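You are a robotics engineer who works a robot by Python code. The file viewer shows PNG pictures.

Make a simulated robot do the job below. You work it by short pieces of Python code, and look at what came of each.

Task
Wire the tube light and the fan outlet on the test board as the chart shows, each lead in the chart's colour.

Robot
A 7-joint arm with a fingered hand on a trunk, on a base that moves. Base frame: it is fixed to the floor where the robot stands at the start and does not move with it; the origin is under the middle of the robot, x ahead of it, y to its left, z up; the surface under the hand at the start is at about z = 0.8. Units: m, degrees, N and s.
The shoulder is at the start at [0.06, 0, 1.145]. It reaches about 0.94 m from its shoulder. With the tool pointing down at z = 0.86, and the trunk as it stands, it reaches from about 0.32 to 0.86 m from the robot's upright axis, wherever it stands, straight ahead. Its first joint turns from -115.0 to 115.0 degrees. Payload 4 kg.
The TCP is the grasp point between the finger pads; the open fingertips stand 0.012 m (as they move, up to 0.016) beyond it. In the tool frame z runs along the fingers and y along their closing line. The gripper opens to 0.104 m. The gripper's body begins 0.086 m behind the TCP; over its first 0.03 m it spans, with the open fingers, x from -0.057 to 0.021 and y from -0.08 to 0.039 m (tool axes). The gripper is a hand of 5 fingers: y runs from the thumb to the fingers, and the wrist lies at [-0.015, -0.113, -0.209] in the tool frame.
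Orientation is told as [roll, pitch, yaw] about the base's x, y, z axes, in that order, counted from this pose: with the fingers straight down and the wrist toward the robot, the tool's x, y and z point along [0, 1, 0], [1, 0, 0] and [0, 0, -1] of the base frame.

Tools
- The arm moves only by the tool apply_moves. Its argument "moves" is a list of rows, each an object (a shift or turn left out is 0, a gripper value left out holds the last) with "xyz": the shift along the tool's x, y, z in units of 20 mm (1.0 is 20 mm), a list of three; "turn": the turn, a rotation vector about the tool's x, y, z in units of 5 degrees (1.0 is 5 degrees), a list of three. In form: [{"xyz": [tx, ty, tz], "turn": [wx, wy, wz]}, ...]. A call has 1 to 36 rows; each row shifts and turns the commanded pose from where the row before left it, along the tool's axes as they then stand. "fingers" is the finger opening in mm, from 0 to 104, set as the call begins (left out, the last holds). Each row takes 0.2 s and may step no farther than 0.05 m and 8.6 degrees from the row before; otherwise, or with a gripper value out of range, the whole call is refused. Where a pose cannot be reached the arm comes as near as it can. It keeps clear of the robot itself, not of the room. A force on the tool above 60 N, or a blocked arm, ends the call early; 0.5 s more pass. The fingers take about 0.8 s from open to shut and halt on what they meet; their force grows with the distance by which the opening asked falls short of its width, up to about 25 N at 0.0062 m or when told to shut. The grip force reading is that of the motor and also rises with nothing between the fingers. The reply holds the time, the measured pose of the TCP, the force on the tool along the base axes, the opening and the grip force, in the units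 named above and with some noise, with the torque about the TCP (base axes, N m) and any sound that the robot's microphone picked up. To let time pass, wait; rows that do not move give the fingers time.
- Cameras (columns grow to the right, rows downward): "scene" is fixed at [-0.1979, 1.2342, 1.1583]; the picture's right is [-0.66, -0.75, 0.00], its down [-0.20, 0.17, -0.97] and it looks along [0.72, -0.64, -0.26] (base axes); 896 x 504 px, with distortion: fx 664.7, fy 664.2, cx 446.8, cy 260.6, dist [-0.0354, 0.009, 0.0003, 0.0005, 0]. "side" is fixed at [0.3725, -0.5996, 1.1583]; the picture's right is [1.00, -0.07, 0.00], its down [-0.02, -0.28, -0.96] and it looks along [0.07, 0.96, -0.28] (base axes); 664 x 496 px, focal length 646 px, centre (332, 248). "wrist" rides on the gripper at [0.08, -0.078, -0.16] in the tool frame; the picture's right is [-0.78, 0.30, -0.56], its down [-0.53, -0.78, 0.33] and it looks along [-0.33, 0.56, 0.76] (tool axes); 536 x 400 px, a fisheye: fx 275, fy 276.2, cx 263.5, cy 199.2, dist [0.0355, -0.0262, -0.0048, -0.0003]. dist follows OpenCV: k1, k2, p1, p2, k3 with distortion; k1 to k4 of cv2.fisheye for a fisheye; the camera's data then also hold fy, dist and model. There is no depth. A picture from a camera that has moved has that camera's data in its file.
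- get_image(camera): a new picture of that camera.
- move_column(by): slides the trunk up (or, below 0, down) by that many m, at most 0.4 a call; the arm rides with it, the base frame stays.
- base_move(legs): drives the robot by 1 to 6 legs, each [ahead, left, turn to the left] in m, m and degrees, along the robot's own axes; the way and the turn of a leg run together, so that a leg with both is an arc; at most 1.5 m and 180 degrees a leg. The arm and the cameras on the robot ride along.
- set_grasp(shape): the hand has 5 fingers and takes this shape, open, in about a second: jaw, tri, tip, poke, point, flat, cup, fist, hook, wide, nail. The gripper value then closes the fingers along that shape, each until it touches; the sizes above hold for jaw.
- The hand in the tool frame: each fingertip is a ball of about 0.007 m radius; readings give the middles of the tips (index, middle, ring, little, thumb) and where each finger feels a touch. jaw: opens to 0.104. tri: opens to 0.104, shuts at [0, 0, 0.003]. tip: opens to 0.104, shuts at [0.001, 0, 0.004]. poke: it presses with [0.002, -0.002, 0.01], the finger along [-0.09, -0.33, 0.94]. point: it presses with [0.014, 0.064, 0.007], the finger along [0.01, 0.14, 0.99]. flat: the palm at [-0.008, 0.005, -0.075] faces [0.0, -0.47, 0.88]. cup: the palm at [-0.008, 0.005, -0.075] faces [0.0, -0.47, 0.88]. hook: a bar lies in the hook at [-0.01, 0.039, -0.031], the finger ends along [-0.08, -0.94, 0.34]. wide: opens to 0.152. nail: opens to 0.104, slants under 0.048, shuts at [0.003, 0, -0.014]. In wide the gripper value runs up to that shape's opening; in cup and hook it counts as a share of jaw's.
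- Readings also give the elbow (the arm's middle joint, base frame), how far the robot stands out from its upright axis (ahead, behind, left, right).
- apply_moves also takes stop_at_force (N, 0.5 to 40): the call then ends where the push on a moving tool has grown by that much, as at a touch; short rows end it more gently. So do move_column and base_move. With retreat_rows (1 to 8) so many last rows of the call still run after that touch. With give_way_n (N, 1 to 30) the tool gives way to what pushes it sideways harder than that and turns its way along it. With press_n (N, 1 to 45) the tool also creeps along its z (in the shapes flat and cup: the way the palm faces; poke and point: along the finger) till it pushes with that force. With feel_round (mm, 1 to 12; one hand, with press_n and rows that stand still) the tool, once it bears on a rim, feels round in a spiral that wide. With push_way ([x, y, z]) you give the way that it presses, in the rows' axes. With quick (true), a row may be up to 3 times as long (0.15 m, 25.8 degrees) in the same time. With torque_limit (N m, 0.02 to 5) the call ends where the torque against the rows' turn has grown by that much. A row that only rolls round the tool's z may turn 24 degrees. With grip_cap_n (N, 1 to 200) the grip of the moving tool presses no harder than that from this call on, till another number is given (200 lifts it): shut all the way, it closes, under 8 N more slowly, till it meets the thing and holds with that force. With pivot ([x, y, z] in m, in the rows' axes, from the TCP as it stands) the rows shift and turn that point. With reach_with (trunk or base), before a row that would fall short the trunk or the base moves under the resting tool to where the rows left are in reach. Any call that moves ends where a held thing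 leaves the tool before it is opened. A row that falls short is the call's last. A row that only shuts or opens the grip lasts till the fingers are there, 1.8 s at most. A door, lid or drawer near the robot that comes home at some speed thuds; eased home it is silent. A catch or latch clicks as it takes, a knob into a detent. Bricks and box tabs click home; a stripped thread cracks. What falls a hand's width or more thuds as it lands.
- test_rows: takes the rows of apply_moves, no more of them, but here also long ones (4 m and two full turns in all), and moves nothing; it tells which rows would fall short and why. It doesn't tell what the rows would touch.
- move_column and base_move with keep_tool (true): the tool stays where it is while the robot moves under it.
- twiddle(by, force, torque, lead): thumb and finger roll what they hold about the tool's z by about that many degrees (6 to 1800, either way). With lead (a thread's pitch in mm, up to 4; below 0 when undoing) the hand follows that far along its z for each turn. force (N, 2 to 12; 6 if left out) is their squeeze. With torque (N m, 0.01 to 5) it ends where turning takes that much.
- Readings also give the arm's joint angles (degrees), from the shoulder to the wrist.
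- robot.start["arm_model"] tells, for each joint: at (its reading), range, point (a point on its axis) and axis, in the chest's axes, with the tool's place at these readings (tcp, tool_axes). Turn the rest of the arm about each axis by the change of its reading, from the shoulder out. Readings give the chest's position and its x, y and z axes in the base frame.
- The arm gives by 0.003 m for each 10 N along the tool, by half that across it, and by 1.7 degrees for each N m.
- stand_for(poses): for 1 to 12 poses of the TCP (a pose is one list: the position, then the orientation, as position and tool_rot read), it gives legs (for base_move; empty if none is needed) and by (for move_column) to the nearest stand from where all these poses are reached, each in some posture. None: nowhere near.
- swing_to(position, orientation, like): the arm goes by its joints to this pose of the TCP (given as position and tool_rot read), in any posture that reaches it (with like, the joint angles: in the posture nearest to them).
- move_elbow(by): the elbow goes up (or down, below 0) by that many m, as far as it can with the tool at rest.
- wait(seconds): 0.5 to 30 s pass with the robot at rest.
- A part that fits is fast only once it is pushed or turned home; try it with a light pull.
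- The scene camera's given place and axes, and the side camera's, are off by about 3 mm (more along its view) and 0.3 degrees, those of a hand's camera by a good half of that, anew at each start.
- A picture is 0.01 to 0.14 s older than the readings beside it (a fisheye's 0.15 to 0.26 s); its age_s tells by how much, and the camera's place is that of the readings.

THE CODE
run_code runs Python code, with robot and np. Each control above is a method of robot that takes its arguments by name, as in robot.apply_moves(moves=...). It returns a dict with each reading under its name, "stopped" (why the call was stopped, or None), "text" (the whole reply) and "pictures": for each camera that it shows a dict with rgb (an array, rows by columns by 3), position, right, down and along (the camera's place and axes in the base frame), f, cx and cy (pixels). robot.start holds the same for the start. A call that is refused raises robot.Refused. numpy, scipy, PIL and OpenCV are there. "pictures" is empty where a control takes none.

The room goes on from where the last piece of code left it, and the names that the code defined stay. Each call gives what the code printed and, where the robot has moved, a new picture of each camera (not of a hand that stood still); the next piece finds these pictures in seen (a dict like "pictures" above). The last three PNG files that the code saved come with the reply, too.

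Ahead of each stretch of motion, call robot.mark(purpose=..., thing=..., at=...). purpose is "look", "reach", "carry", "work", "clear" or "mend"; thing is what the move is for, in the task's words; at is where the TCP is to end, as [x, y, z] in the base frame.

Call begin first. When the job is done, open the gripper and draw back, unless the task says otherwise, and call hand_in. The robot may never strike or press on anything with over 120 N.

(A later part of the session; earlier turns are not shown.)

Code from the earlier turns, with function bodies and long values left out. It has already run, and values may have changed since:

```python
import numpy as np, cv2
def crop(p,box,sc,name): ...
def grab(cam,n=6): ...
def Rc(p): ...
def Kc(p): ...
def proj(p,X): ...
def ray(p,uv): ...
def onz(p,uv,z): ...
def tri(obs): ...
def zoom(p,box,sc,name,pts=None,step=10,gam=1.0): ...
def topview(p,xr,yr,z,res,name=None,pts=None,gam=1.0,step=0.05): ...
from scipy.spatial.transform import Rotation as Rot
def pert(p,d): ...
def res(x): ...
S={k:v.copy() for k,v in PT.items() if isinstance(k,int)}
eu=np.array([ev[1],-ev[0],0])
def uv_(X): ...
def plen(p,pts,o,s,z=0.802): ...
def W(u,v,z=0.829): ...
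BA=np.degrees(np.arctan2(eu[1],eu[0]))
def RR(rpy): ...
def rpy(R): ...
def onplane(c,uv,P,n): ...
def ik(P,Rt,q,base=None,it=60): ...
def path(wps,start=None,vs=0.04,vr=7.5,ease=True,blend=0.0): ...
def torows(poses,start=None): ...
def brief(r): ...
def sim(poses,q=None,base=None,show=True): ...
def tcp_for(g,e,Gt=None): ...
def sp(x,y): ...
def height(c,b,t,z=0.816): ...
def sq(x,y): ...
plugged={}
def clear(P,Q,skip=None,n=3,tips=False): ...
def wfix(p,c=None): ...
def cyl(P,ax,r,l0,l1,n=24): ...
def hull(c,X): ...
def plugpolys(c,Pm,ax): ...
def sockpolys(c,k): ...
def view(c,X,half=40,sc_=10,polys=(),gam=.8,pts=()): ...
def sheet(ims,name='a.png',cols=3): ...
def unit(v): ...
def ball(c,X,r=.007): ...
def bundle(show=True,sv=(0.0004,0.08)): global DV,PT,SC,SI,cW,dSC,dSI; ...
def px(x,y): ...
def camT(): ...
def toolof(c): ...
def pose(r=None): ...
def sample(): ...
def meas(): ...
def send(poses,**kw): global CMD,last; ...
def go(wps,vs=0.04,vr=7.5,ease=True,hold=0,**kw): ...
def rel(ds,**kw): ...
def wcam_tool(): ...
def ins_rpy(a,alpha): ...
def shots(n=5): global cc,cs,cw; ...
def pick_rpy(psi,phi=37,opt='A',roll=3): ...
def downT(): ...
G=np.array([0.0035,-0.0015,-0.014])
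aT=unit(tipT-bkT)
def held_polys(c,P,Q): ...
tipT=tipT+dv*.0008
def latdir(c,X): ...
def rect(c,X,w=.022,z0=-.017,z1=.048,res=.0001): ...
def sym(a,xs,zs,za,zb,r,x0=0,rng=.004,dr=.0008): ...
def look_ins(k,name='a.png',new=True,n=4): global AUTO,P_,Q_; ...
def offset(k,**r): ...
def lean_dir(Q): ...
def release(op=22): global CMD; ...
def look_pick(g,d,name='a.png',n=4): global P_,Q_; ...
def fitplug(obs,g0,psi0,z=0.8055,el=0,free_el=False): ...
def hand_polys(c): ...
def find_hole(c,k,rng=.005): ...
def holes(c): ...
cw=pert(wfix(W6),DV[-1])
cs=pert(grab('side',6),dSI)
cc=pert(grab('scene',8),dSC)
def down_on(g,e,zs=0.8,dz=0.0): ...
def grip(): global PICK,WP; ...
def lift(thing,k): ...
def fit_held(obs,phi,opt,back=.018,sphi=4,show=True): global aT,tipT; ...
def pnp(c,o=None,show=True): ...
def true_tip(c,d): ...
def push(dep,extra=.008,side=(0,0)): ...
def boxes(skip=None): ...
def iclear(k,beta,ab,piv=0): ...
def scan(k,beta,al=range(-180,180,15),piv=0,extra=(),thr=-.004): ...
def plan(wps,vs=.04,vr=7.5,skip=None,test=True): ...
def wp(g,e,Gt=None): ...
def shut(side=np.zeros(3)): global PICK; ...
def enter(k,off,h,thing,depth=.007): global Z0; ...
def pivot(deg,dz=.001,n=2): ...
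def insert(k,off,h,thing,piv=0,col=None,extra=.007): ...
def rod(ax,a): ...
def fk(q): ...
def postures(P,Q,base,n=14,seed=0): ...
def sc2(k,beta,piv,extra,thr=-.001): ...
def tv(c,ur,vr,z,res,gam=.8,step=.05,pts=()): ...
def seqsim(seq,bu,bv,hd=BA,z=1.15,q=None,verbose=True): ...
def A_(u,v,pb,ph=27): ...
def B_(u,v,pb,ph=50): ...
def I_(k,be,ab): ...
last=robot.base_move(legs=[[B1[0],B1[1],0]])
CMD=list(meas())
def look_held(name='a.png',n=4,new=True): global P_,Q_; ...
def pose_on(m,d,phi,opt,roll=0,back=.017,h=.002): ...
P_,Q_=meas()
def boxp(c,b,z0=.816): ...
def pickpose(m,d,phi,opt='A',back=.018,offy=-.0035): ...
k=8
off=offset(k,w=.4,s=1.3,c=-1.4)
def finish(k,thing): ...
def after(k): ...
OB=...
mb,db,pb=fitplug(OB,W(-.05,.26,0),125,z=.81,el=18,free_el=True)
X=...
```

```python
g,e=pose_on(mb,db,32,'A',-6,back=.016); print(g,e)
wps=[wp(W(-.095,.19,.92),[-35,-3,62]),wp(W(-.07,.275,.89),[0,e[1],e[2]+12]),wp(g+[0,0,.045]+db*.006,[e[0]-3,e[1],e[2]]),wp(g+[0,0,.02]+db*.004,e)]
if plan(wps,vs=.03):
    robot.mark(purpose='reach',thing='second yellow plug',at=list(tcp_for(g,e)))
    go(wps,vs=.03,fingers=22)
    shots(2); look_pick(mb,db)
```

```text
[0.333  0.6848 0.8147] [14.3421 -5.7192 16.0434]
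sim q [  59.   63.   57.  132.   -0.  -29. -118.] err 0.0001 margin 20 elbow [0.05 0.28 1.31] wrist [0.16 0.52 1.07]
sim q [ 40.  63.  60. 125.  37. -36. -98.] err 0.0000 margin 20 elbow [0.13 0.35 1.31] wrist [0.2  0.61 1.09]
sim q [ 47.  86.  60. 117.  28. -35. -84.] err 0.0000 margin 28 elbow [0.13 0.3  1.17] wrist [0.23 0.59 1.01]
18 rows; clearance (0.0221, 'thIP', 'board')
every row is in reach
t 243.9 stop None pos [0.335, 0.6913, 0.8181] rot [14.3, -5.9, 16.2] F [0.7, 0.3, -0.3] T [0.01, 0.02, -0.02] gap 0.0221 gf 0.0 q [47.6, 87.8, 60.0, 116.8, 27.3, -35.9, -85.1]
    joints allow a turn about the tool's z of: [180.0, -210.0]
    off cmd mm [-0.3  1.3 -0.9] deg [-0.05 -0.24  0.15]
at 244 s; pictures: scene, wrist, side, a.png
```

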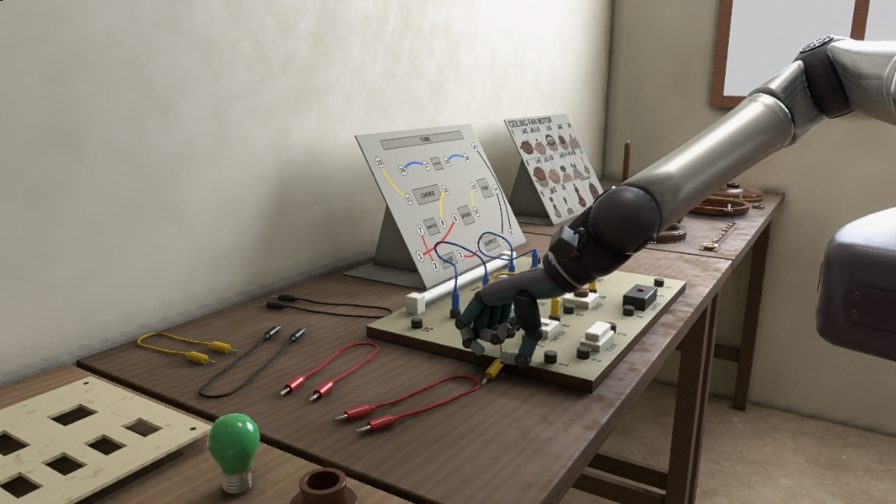

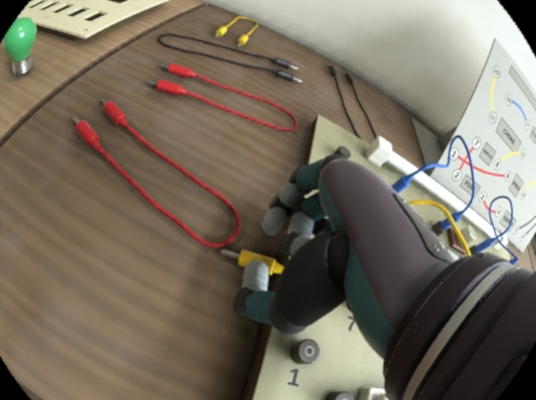

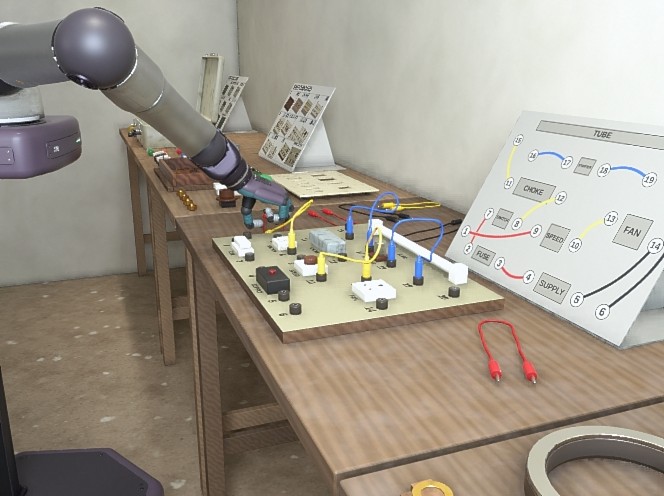

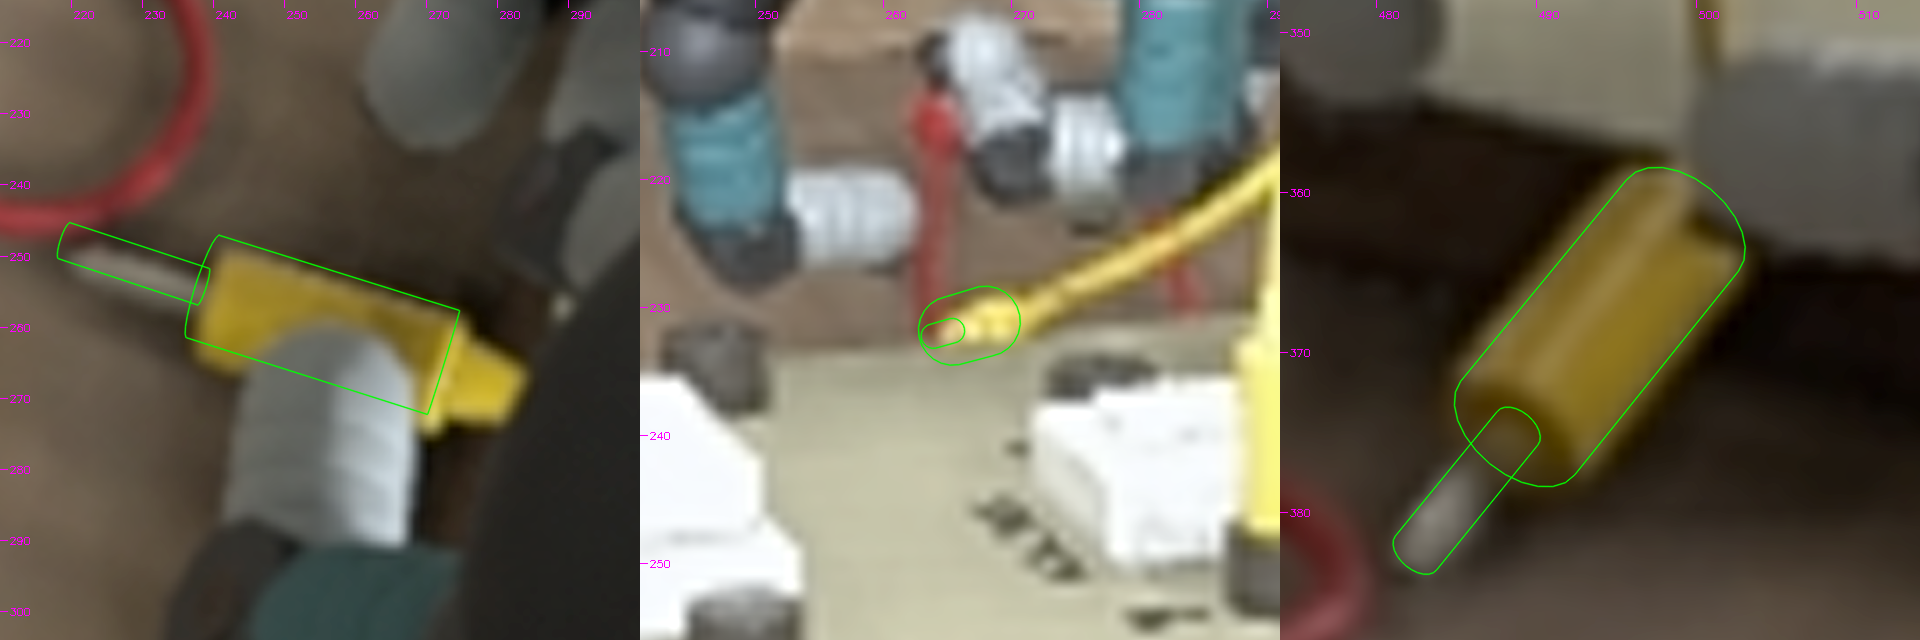

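```python
mb,db,pb=fitplug(OB[:5]+[(cw,'t',(219,249.5)),(cw,'f',(239,256.3)),(cw,'b',(273.3,267))],mb,104,z=.81,el=18,free_el=True)
g,e=pose_on(mb,db,32,'A',-6,back=.0165,h=.002); g=g-RR(e)[:,1]*.0003; print(g,e,clear(tcp_for(g,e),RR(e),None,2))
go([wp(g+[0,0,.009]+db*.001,e),wp(g,e)],vs=.006,vr=5,stop_at_force=4,hold=1)
shots(3); look_pick(mb,db); print(P_+Q_@G-g, last['text'].split('\njoint angles')[0].split('shape')[1])
```

```text
mid [0.3326 0.6865 0.8116] [-0.0516  0.2641] psi 104.3 el 17.8 res [ 1.1 -0.5  0.4  1.8  0.3 -0.3  1.2 -0.2  0.7  0.4  0.4 -0.9 -0.  -1.3 -0.6 -1.4  0.1 -0. ]
[0.3328 0.6837 0.8145] [14.0735 -5.7107 16.1193] [(0.0034, 'midPIP', 'board'), (0.0059, 'ttip', 'table')]
t 245.2 stop None pos [0.3367, 0.6858, 0.8018] rot [14.3, -5.9, 16.2] F [0.1, 0.8, 0.1] T [0.04, -0.03, 0.0] gap 0.0221 gf 0.0 q [48.0, 90.1, 58.4, 115.3, 24.5, -35.0, -84.9]
    joints allow a turn about the tool's z of: [160.0, -210.0]
    off cmd mm [1.  0.9 1.1] deg [ 0.25 -0.15  0.11]
[0.0009 0.0008 0.001 ] : nail
fingertips: [[0.0027, 0.018, -0.0136], [-0.0084, -0.0043, -0.047], [-0.0247, -0.0065, -0.0555], [-0.0365, -0.0084, -0.0619], [0.0029, -0.0191, -0.0157]]
at 245 s; pictures: scene, wrist, side, a.png
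```

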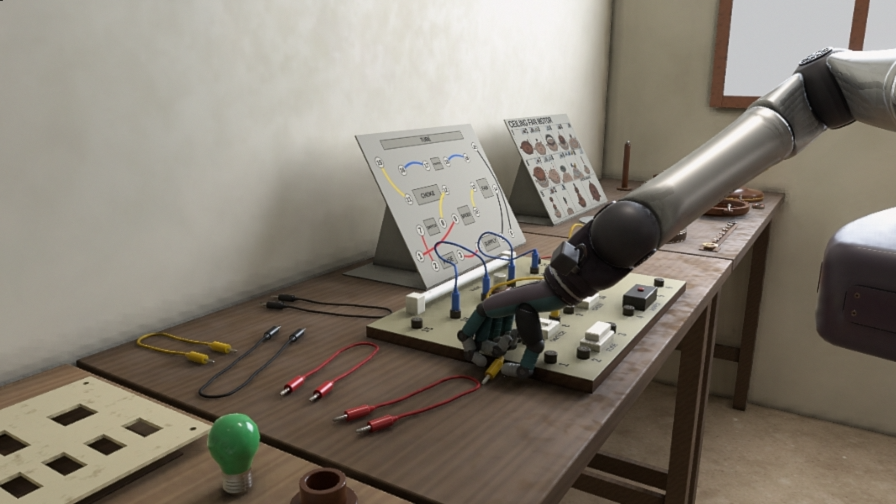

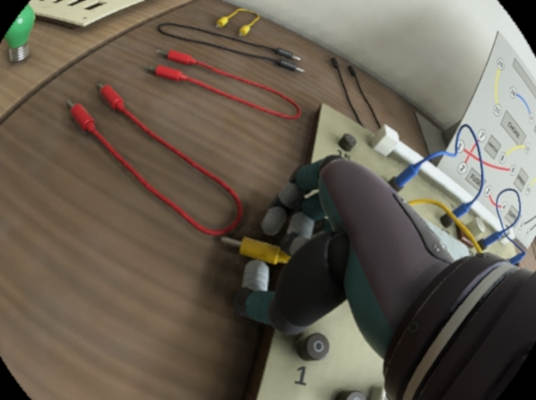

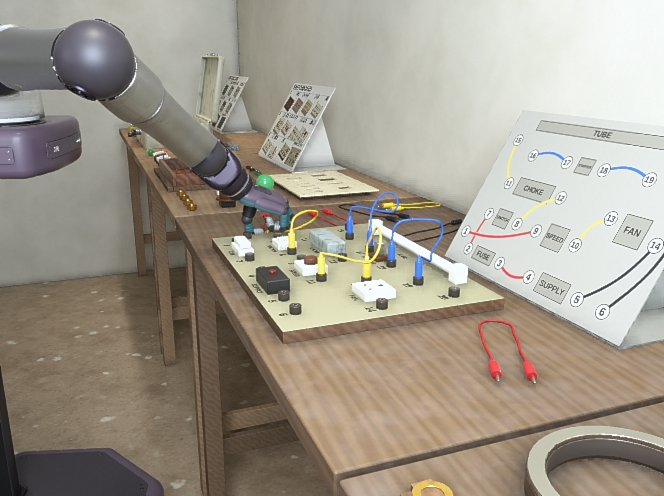

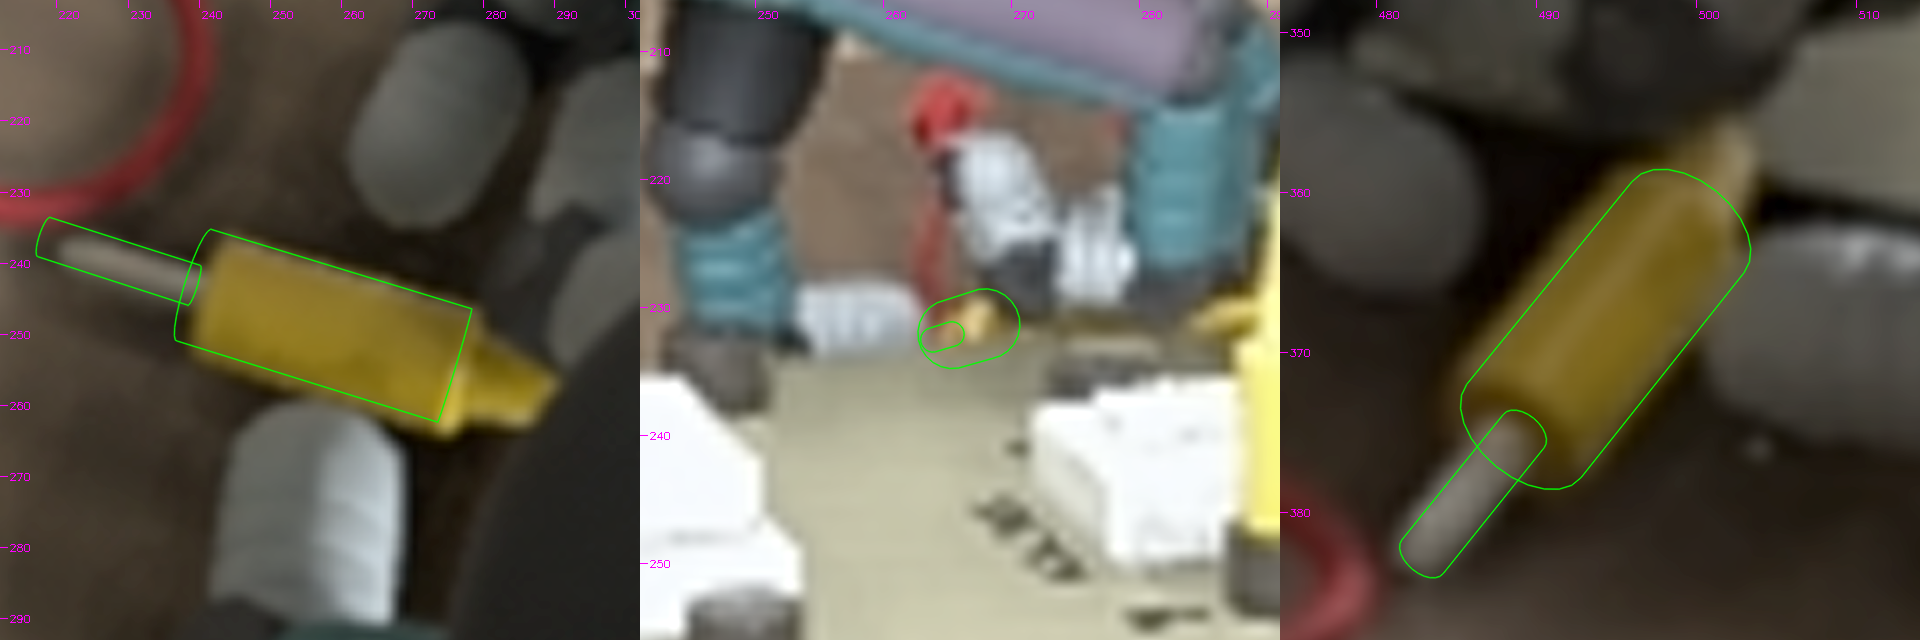

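```python
rel([[-.0008,-.001,-.0014]]+[[0,0,0]]*4,fingers=0,grip_cap_n=5)
if last['finger_gap']>.004:
    lift('second yellow plug to socket 12',12)
    fit_held([('w','f',(239.5,240.8)),('w','b',(274,253.5))],31,'A',back=.017,sphi=1,show=False)
    shots(1); look_held()
```

```text
t 246.8 stop None pos [0.3362, 0.6845, 0.7996] rot [14.2, -6.0, 16.3] F [0.5, 1.6, 0.0] T [-0.03, 0.05, -0.03] gap 0.0066 gf 4.5 q [48.2, 90.3, 58.2, 115.2, 24.1, -34.9, -84.9]
    mean force: [0.25, 0.78, 1.44]
    touch: [[0.0037, 0.004, -0.0136], -, -, -, [0.0023, -0.0072, -0.0148]]
    joints allow a turn about the tool's z of: [160.0, -210.0]
    off cmd mm [ 0.7 -0.1  0.1] deg [-0.   -0.15  0.09]
t 248.0 stop None pos [0.3358, 0.6837, 0.8182] rot [14.2, -6.1, 16.3] F [-0.8, -0.2, 0.0] T [-0.03, -0.01, 0.01] gap 0.0059 gf 5.0 q [48.2, 88.8, 58.8, 116.1, 25.3, -35.0, -84.8]
    touch: [[0.0035, 0.0042, -0.0114], -, -, -, [0.0023, -0.0067, -0.0135]]
    joints allow a turn about the tool's z of: [180.0, -210.0]
    off cmd mm [-0.4 -0.1 -0.8] deg [ 0.1  -0.1   0.02]
t 248.9 stop None pos [0.3356, 0.6847, 0.8354] rot [14.2, -6.0, 16.2] F [0.6, 0.4, -0.5] T [0.01, -0.02, 0.02] gap 0.004 gf 7.9 q [48.2, 85.8, 59.7, 117.3, 27.8, -34.7, -84.4]
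    touch: [[0.0049, 0.0023, -0.0109], -, -, -, [0.0045, -0.0088, -0.011]]
    joints allow a turn about the tool's z of: [190.0, -210.0]
    off cmd mm [0.2 0.7 0.7] deg [ 0.01 -0.06 -0.02]
at 249 s; pictures: scene, wrist, side, a.png
```

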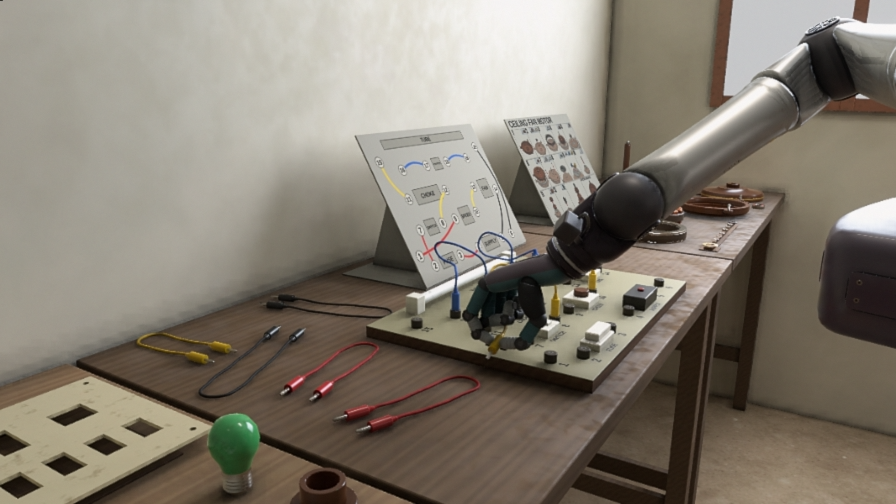

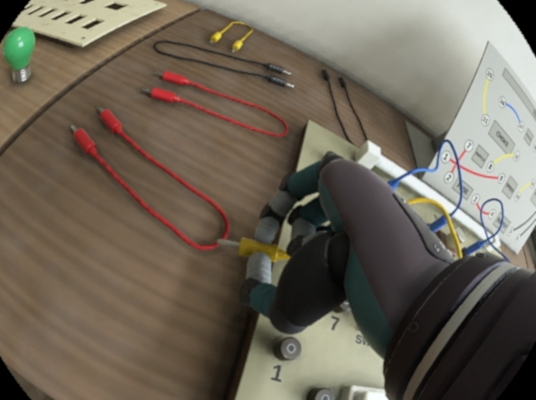

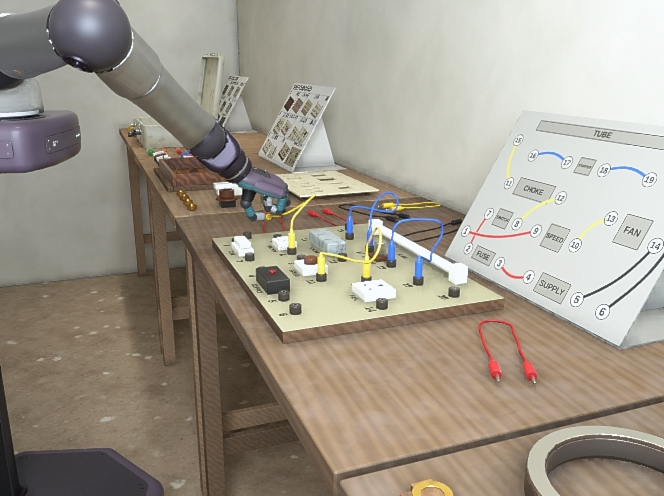

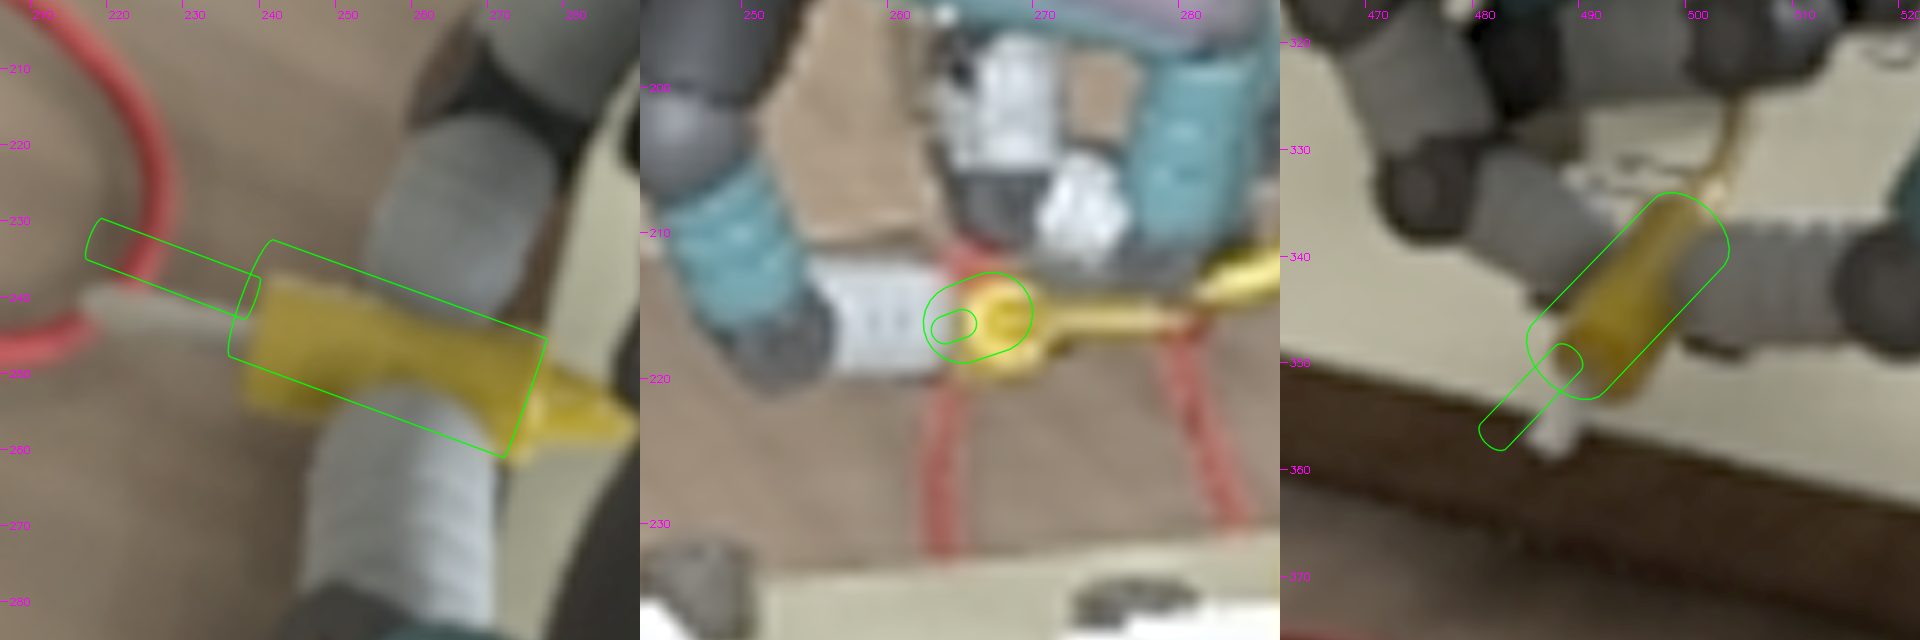

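```python
fit_held([('w','t',(217.5,241)),('w','f',(240,245.8)),('w','b',(275,254)),(cc,'t',(486.8,358.3)),(cc,'f',(492,349.3)),(cs,'e',(268.5,216))],28,'A',back=.017,sphi=6)
k=12
def iscan(k,abs_,piv=0,n=2):
    for ab in abs_:
        eI=ins_rpy(aT,ab+BA); Q=RR(eI); P=tcp_for(S[k]+[0,0,-.0185],eI,tipT); g=P+Q@G
        Q2=Q@Rot.from_rotvec([0,np.sign(aT[0])*np.radians(piv),0]).as_matrix()
        print(ab,np.round(eI,1),clear(g-Q2@G,Q2,k,n),'early',clear(P+[0,0,.012],Q,k,1))
iscan(k,(-15,-10,-5,0,5,10,15,20)); print(); iscan(k,(-10,0,5,10,15),piv=7)
look_held(new=False)
```

```text
phi 31.4 yaw -4.7 h,y,back,kin mm [ 3.8 -0.9 16.1  0.1 -0.7 -0. ] res [-0.4 -0.9 -1.7 -0.   2.2  0.7 -0.1 -1.   0.4  2.   0.7 -1.5]
-15 [-58.6  -4.7   1.8] [(0.0009, 'idxPIP-idxMCP0', 'p17'), (0.005, 'ttip-thIP0', 'choke')] early [(0.0031, 'idxPIP-idxMCP0', 'p17')]
-10 [-58.6  -4.7   6.8] [(0.003, 'idxPIP', 'p17'), (0.0073, 'ttip-thIP0', 'choke')] early [(0.0033, 'idxPIP', 'p17')]
-5 [-58.6  -4.7  11.8] [(0.0028, 'idxPIP', 'p17'), (0.0063, 'cam', 's7')] early [(0.0031, 'idxPIP', 'p17')]
0 [-58.6  -4.7  16.8] [(0.0031, 'cam', 's7'), (0.0047, 'idxPIP', 'p17')] early [(0.0049, 'idxPIP', 'p17')]
5 [-58.6  -4.7  21.8] [(0.0072, 'idxPIP', 'p17'), (0.0086, 'cam', 's7')] early [(0.0074, 'idxPIP', 'p17')]
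10 [-58.6  -4.7  26.8] [(0.0079, 'idxDIP', 'choke'), (0.01, 'idxPIP', 'p17')] early [(0.0102, 'idxPIP', 'p17')]
15 [-58.6  -4.7  31.8] [(0.0044, 'cam', 'fuse'), (0.0054, 'cam', 'fusetop')] early [(0.0101, 'cam', 'fusetop')]
20 [-58.6  -4.7  36.8] [(-0.0106, 'cam', 'fusetop'), (0.0001, 'cam', 'fuse')] early [(-0.0008, 'cam', 'fusetop')]

-10 [-58.6  -4.7   6.8] [(0.0041, 'idxPIP-idxMCP0', 'p17'), (0.0075, 'ttip-thIP0', 'choke')] early [(0.0033, 'idxPIP', 'p17')]
0 [-58.6  -4.7  16.8] [(0.0049, 'idxPIP', 'p17'), (0.0118, 'ttip', 'choke')] early [(0.0049, 'idxPIP', 'p17')]
5 [-58.6  -4.7  21.8] [(0.0073, 'idxPIP', 'p17'), (0.0104, 'itip-idxDIP0', 'choke')] early [(0.0074, 'idxPIP', 'p17')]
10 [-58.6  -4.7  26.8] [(0.0082, 'idxDIP', 'choke'), (0.0099, 'idxPIP', 'p17')] early [(0.0102, 'idxPIP', 'p17')]
15 [-58.6  -4.7  31.8] [(0.0056, 'idxDIP', 'choke'), (0.0082, 'thIP', 'speed')] early [(0.0101, 'cam', 'fusetop')]
at 249 s; pictures: a.png
```

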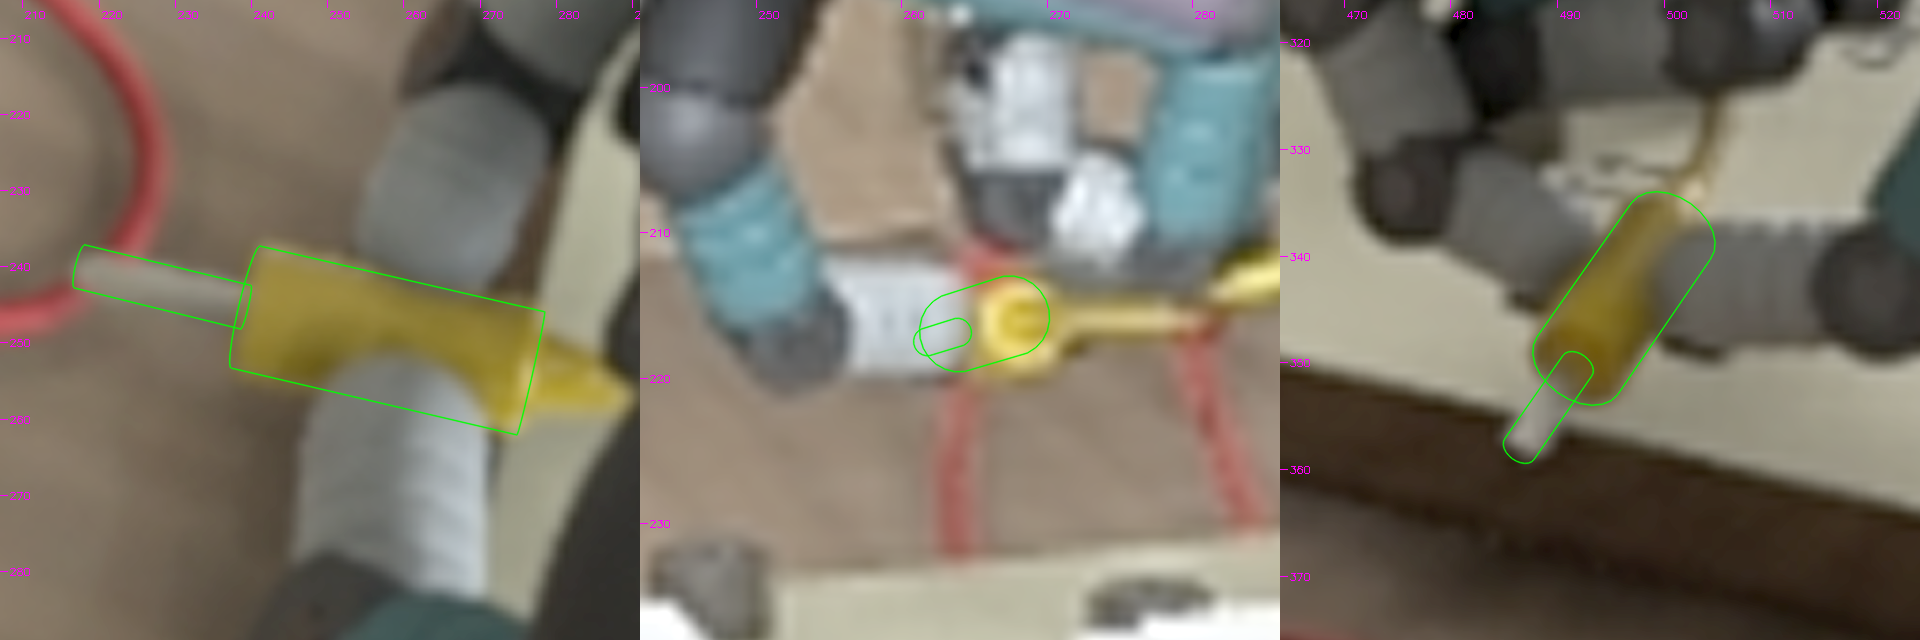

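```python
eI=ins_rpy(aT,9+BA)
wps=[wp(W(-.05,.245,.90),[5,-6,18]),wp(W(-.035,.13,.955),[-25,-5,22]),wp(S[k]+[0,0,.07]-eu*.008,[eI[0]+10,eI[1],eI[2]],tipT),wp(S[k]+[0,0,.03],eI,tipT),wp(S[k]+[0,0,.009],eI,tipT)]
if plan(wps,vs=.028,skip=k):
    go(wps,vs=.028,hold=1)
    shots(1); look_ins(k)
```

```text
sim q [ 43.  56.  59. 121.  46. -42. -98.] err 0.0000 margin 31 elbow [0.11 0.35 1.36] wrist [0.24 0.59 1.13]
sim q [  41.   61.   46.  109.   27.  -49. -107.] err 0.0000 margin 32 elbow [0.13 0.35 1.34] wrist [0.29 0.53 1.08]
sim q [  31.   75.   38.  102.   15.  -68. -106.] err 0.0001 margin 45 elbow [0.18 0.38 1.26] wrist [0.29 0.56 0.98]
16 rows; clearance (0.0168, 'idxPIP', 'p17')
every row is in reach
t 252.7 stop None pos [0.4735, 0.4585, 0.865] rot [-59.0, -4.4, 25.6] F [0.7, -0.5, 0.0] T [-0.02, -0.04, 0.01] gap 0.0035 gf 7.8 q [30.4, 72.8, 37.4, 102.9, 16.9, -67.2, -105.8]
    touch: [[0.0031, 0.0031, -0.0114], -, -, -, [0.003, -0.008, -0.0114]]
    joints allow a turn about the tool's z of: [70.0, -50.0]
    off cmd mm [-1.1 -1.8 -0.2] deg [-0.53  0.16 -0.29]
w socket -4.0  body 1.1 (pred 2.2)  pin 0.8 (pred 2.2) l [-0.65 -0.76]
s socket 1.0  body 2.2 (pred -0.9)  pin -0.9 (pred -0.9) l [ 1.   -0.09]
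c socket 1.0  body -0.3 (pred 2.1)  pin -0.7 (pred 2.1) l [-0.75 -0.66]
pred tip-socket mm [-1.1 -2.1  8.7] axis [-0.003 -0.009 -1.   ]
at 253 s; pictures: scene, wrist, side, a.png
```

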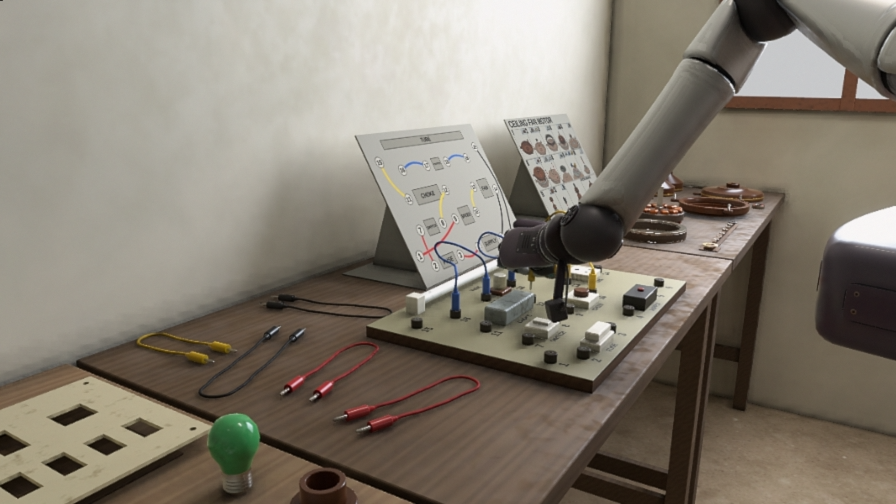

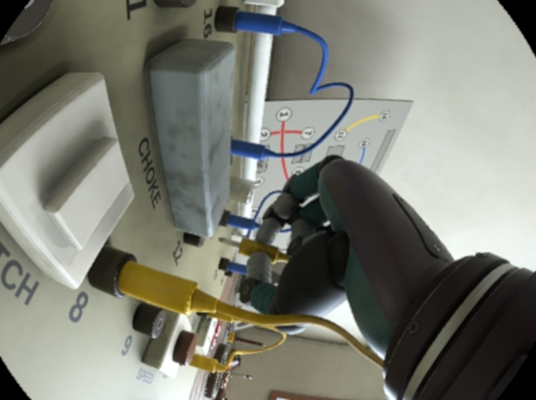

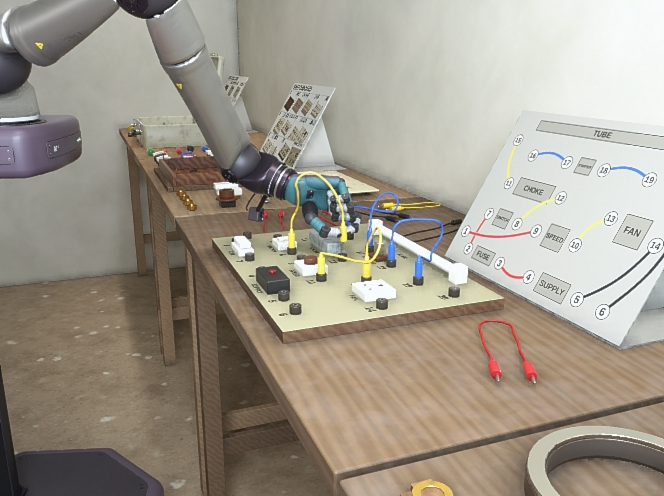

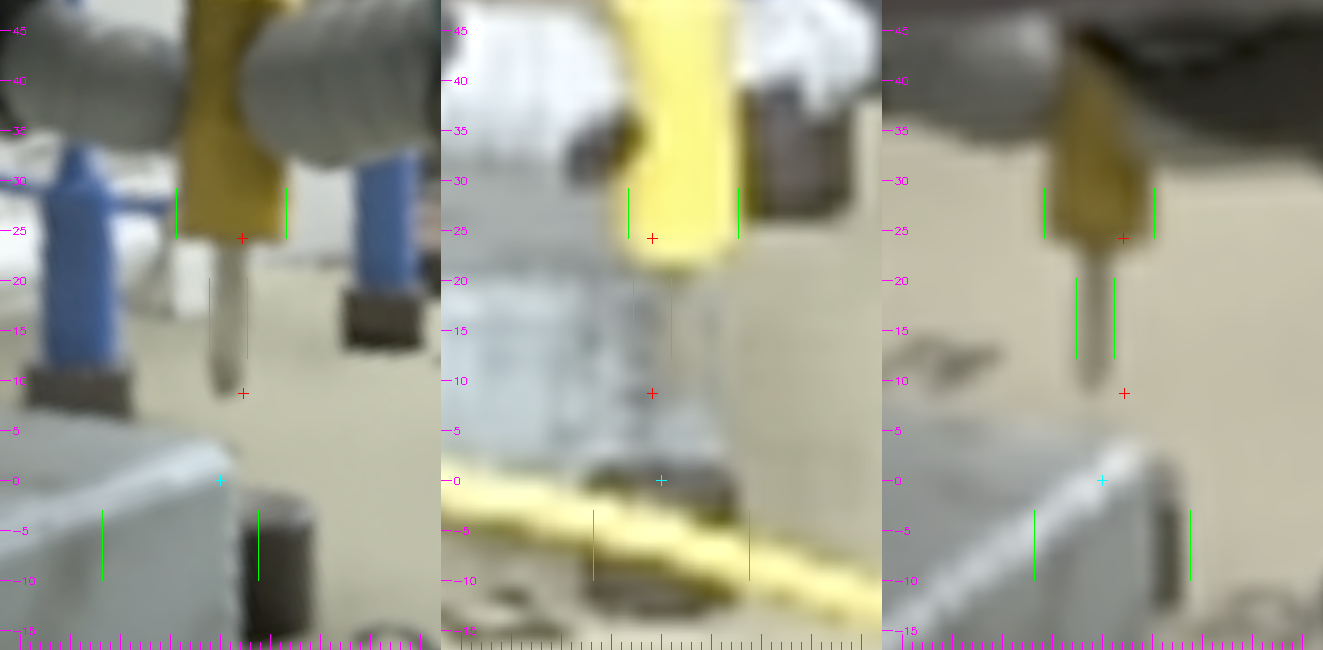

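```python
off=offset(k,w=-1.1,s=2.2,c=-1.1); off=np.array([.002,-.0005,0])
ok=insert(k,off,.0085,'yellow plug into socket 12')
after(k)
```

```text
offset mm [ 2.08 -0.43] resid [ 0.09 -0.06 -0.08  0.48  0.24]
t 255.6 stop None pos [0.4747, 0.46, 0.8485] rot [-58.9, -4.4, 25.5] F [0.9, 0.8, 1.0] T [0.02, -0.04, -0.01] gap 0.0035 gf 17.2 q [30.3, 75.3, 37.1, 101.7, 15.4, -68.0, -105.5]
    touch: [[0.0073, 0.0033, -0.0076], -, -, -, [0.0042, -0.0084, -0.0098]]
    joints allow a turn about the tool's z of: [330.0, -50.0]
    off cmd mm [ 1.3 -0.1 -0.7] deg [-0.16  0.14 -0.2 ]
depth mm 7.8
t 258.1 stop None pos [0.4731, 0.4603, 0.8376] rot [-59.1, -4.4, 25.6] F [-2.6, 1.8, 9.2] T [0.07, 0.05, 0.03] gap 0.0037 gf 25.0 q [29.6, 76.9, 36.2, 100.5, 14.4, -68.4, -104.8]
    touch: [[0.0004, 0.0033, -0.0084], -, -, -, [-0.0005, -0.0074, -0.0101]]
    joints allow a turn about the tool's z of: [320.0, -50.0]
    off cmd mm [0.  0.3 3.5] deg [-0.24 -0.08 -0.04]
depth mm 18.2
NOT home
: 0.0037
grasp_force: 25.0
shape: nail
fingertips: [[0.004, 0.0081, -0.0128], [-0.0097, -0.002, -0.0588], [-0.025, -0.0047, -0.0661], [-0.0371, -0.0056, -0.0707], [-0.0007, -0.0116, -0.0152]]
touch: [[0.0004, 0.0033, -0.0084], -, -, -, [-0.0005, -0.0074, -0.0101]]
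at 258 s; pictures: scene, wrist, side, a.png
```

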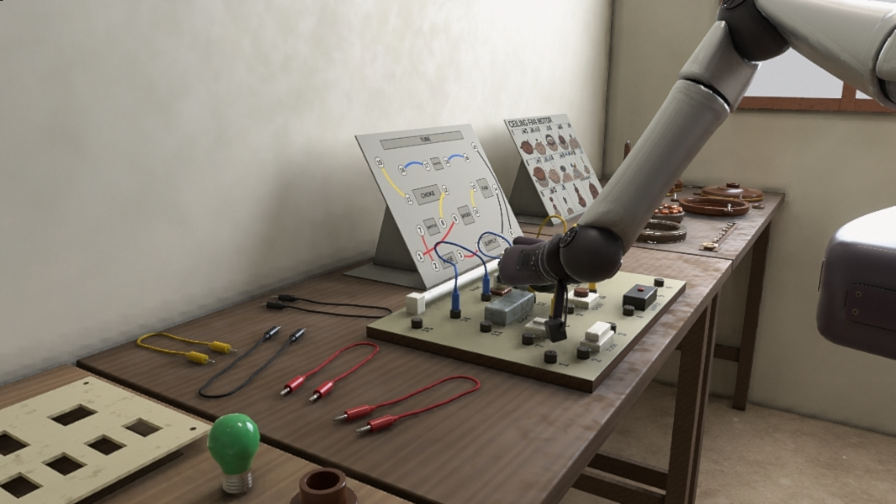

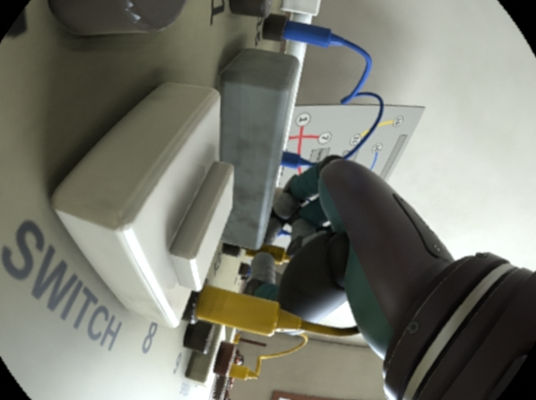

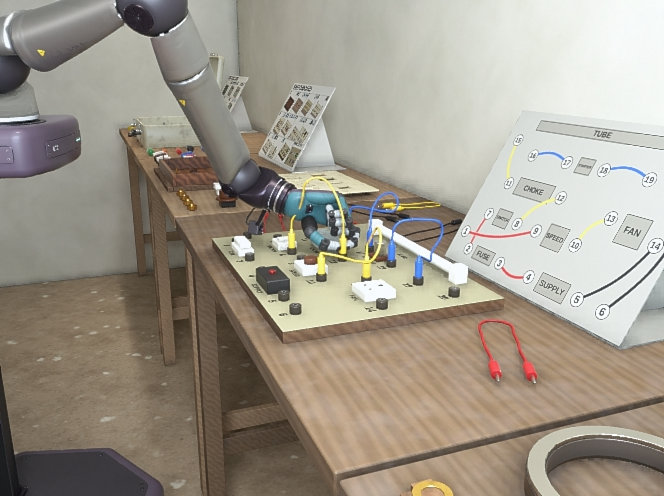

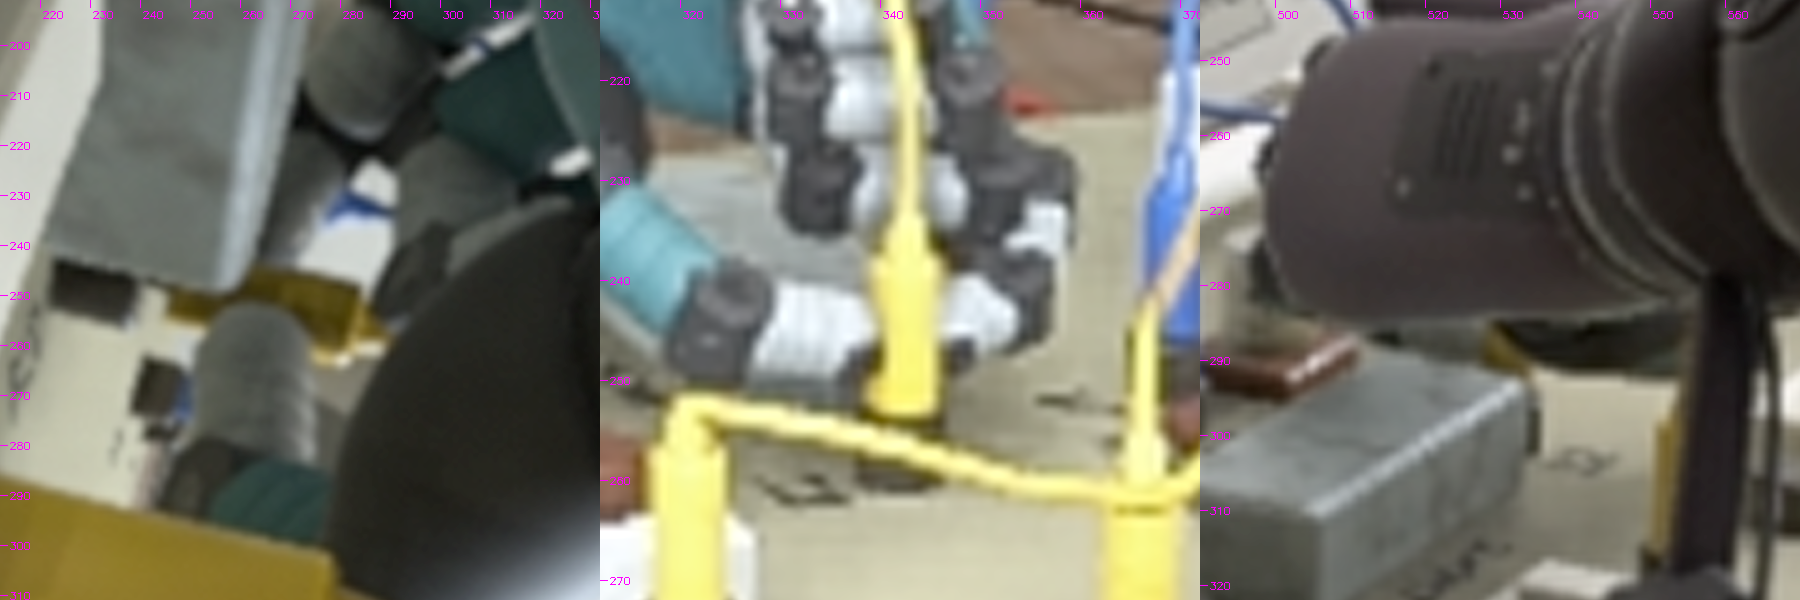

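```python
P,Q=meas(); print(clear(P,Q,k,4),clear(P-[0,0,.006],Q,k,4))
CMD[0]=CMD[0]+np.array([-.0012,.0008,0])*0
P0,Q0=CMD; g0=P0+Q0@G; Q2=Q0@Rot.from_rotvec([0,np.radians(4),0]).as_matrix(); print(rpy(Q0),rpy(Q2),clear(g0+[0,0,-.003]-Q2@G,Q2,k,3))
ps=[]
for i in range(1,6):
    Qi=Q0@Rot.from_rotvec([0,np.radians(4)*min(1,i/2),0]).as_matrix(); ps.append((g0+np.array([-.0012,.0008,0])*min(1,i/2)+[0,0,-.0013*i]-Qi@G,Qi))
r=send(ps+[ps[-1]],fingers=0,grip_cap_n=200,stop_at_force=10)
print('depth mm %.1f'%((Z0-meas()[0][2])*1000))
if 'snap' in r['text']: plugged[k]='yellow'; print('SNAP')
after(k)
```

```text
[(0.0074, 'idxDIP', 'choke'), (0.0103, 'thIP', 'speed'), (0.0109, 'idxPIP', 'p17'), (0.0115, 'cam', 'board')] [(0.0055, 'cam', 'board'), (0.0056, 'idxDIP-idxPIP0', 'choke'), (0.0078, 'thIP', 'speed'), (0.0109, 'idxPIP', 'p17')]
[-58.8349  -4.4442  25.5861] [-54.8349  -4.4442  25.5861] [(0.0058, 'idxDIP-idxPIP0', 'choke'), (0.0072, 'thIP', 'speed'), (0.0103, 'ttip', 'board')]
t 259.4 stop None pos [0.4735, 0.4604, 0.8354] rot [-55.0, -4.8, 25.8] F [-1.1, -1.3, 16.7] T [0.09, 0.06, -0.01] gap 0.0034 gf 24.7 q [31.4, 76.1, 37.1, 100.9, 14.6, -64.1, -103.4]
    touch: [[0.0005, 0.0042, -0.0085], -, -, -, [0.0001, -0.0076, -0.0102]]
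    joints allow a turn about the tool's z of: [80.0, -50.0]
    heard: snap
    off cmd mm [ 1.1 -0.3  8.3] deg [-0.   -0.36  0.15]
depth mm 20.9
SNAP
: 0.0034
grasp_force: 24.7
shape: nail
fingertips: [[0.004, 0.0081, -0.0128], [-0.0097, -0.002, -0.0588], [-0.025, -0.0047, -0.0661], [-0.0371, -0.0056, -0.0707], [-0.0007, -0.0116, -0.0152]]
touch: [[0.0005, 0.0042, -0.0085], -, -, -, [0.0001, -0.0076, -0.0102]]
at 259 s; pictures: scene, wrist, side, a.png
```

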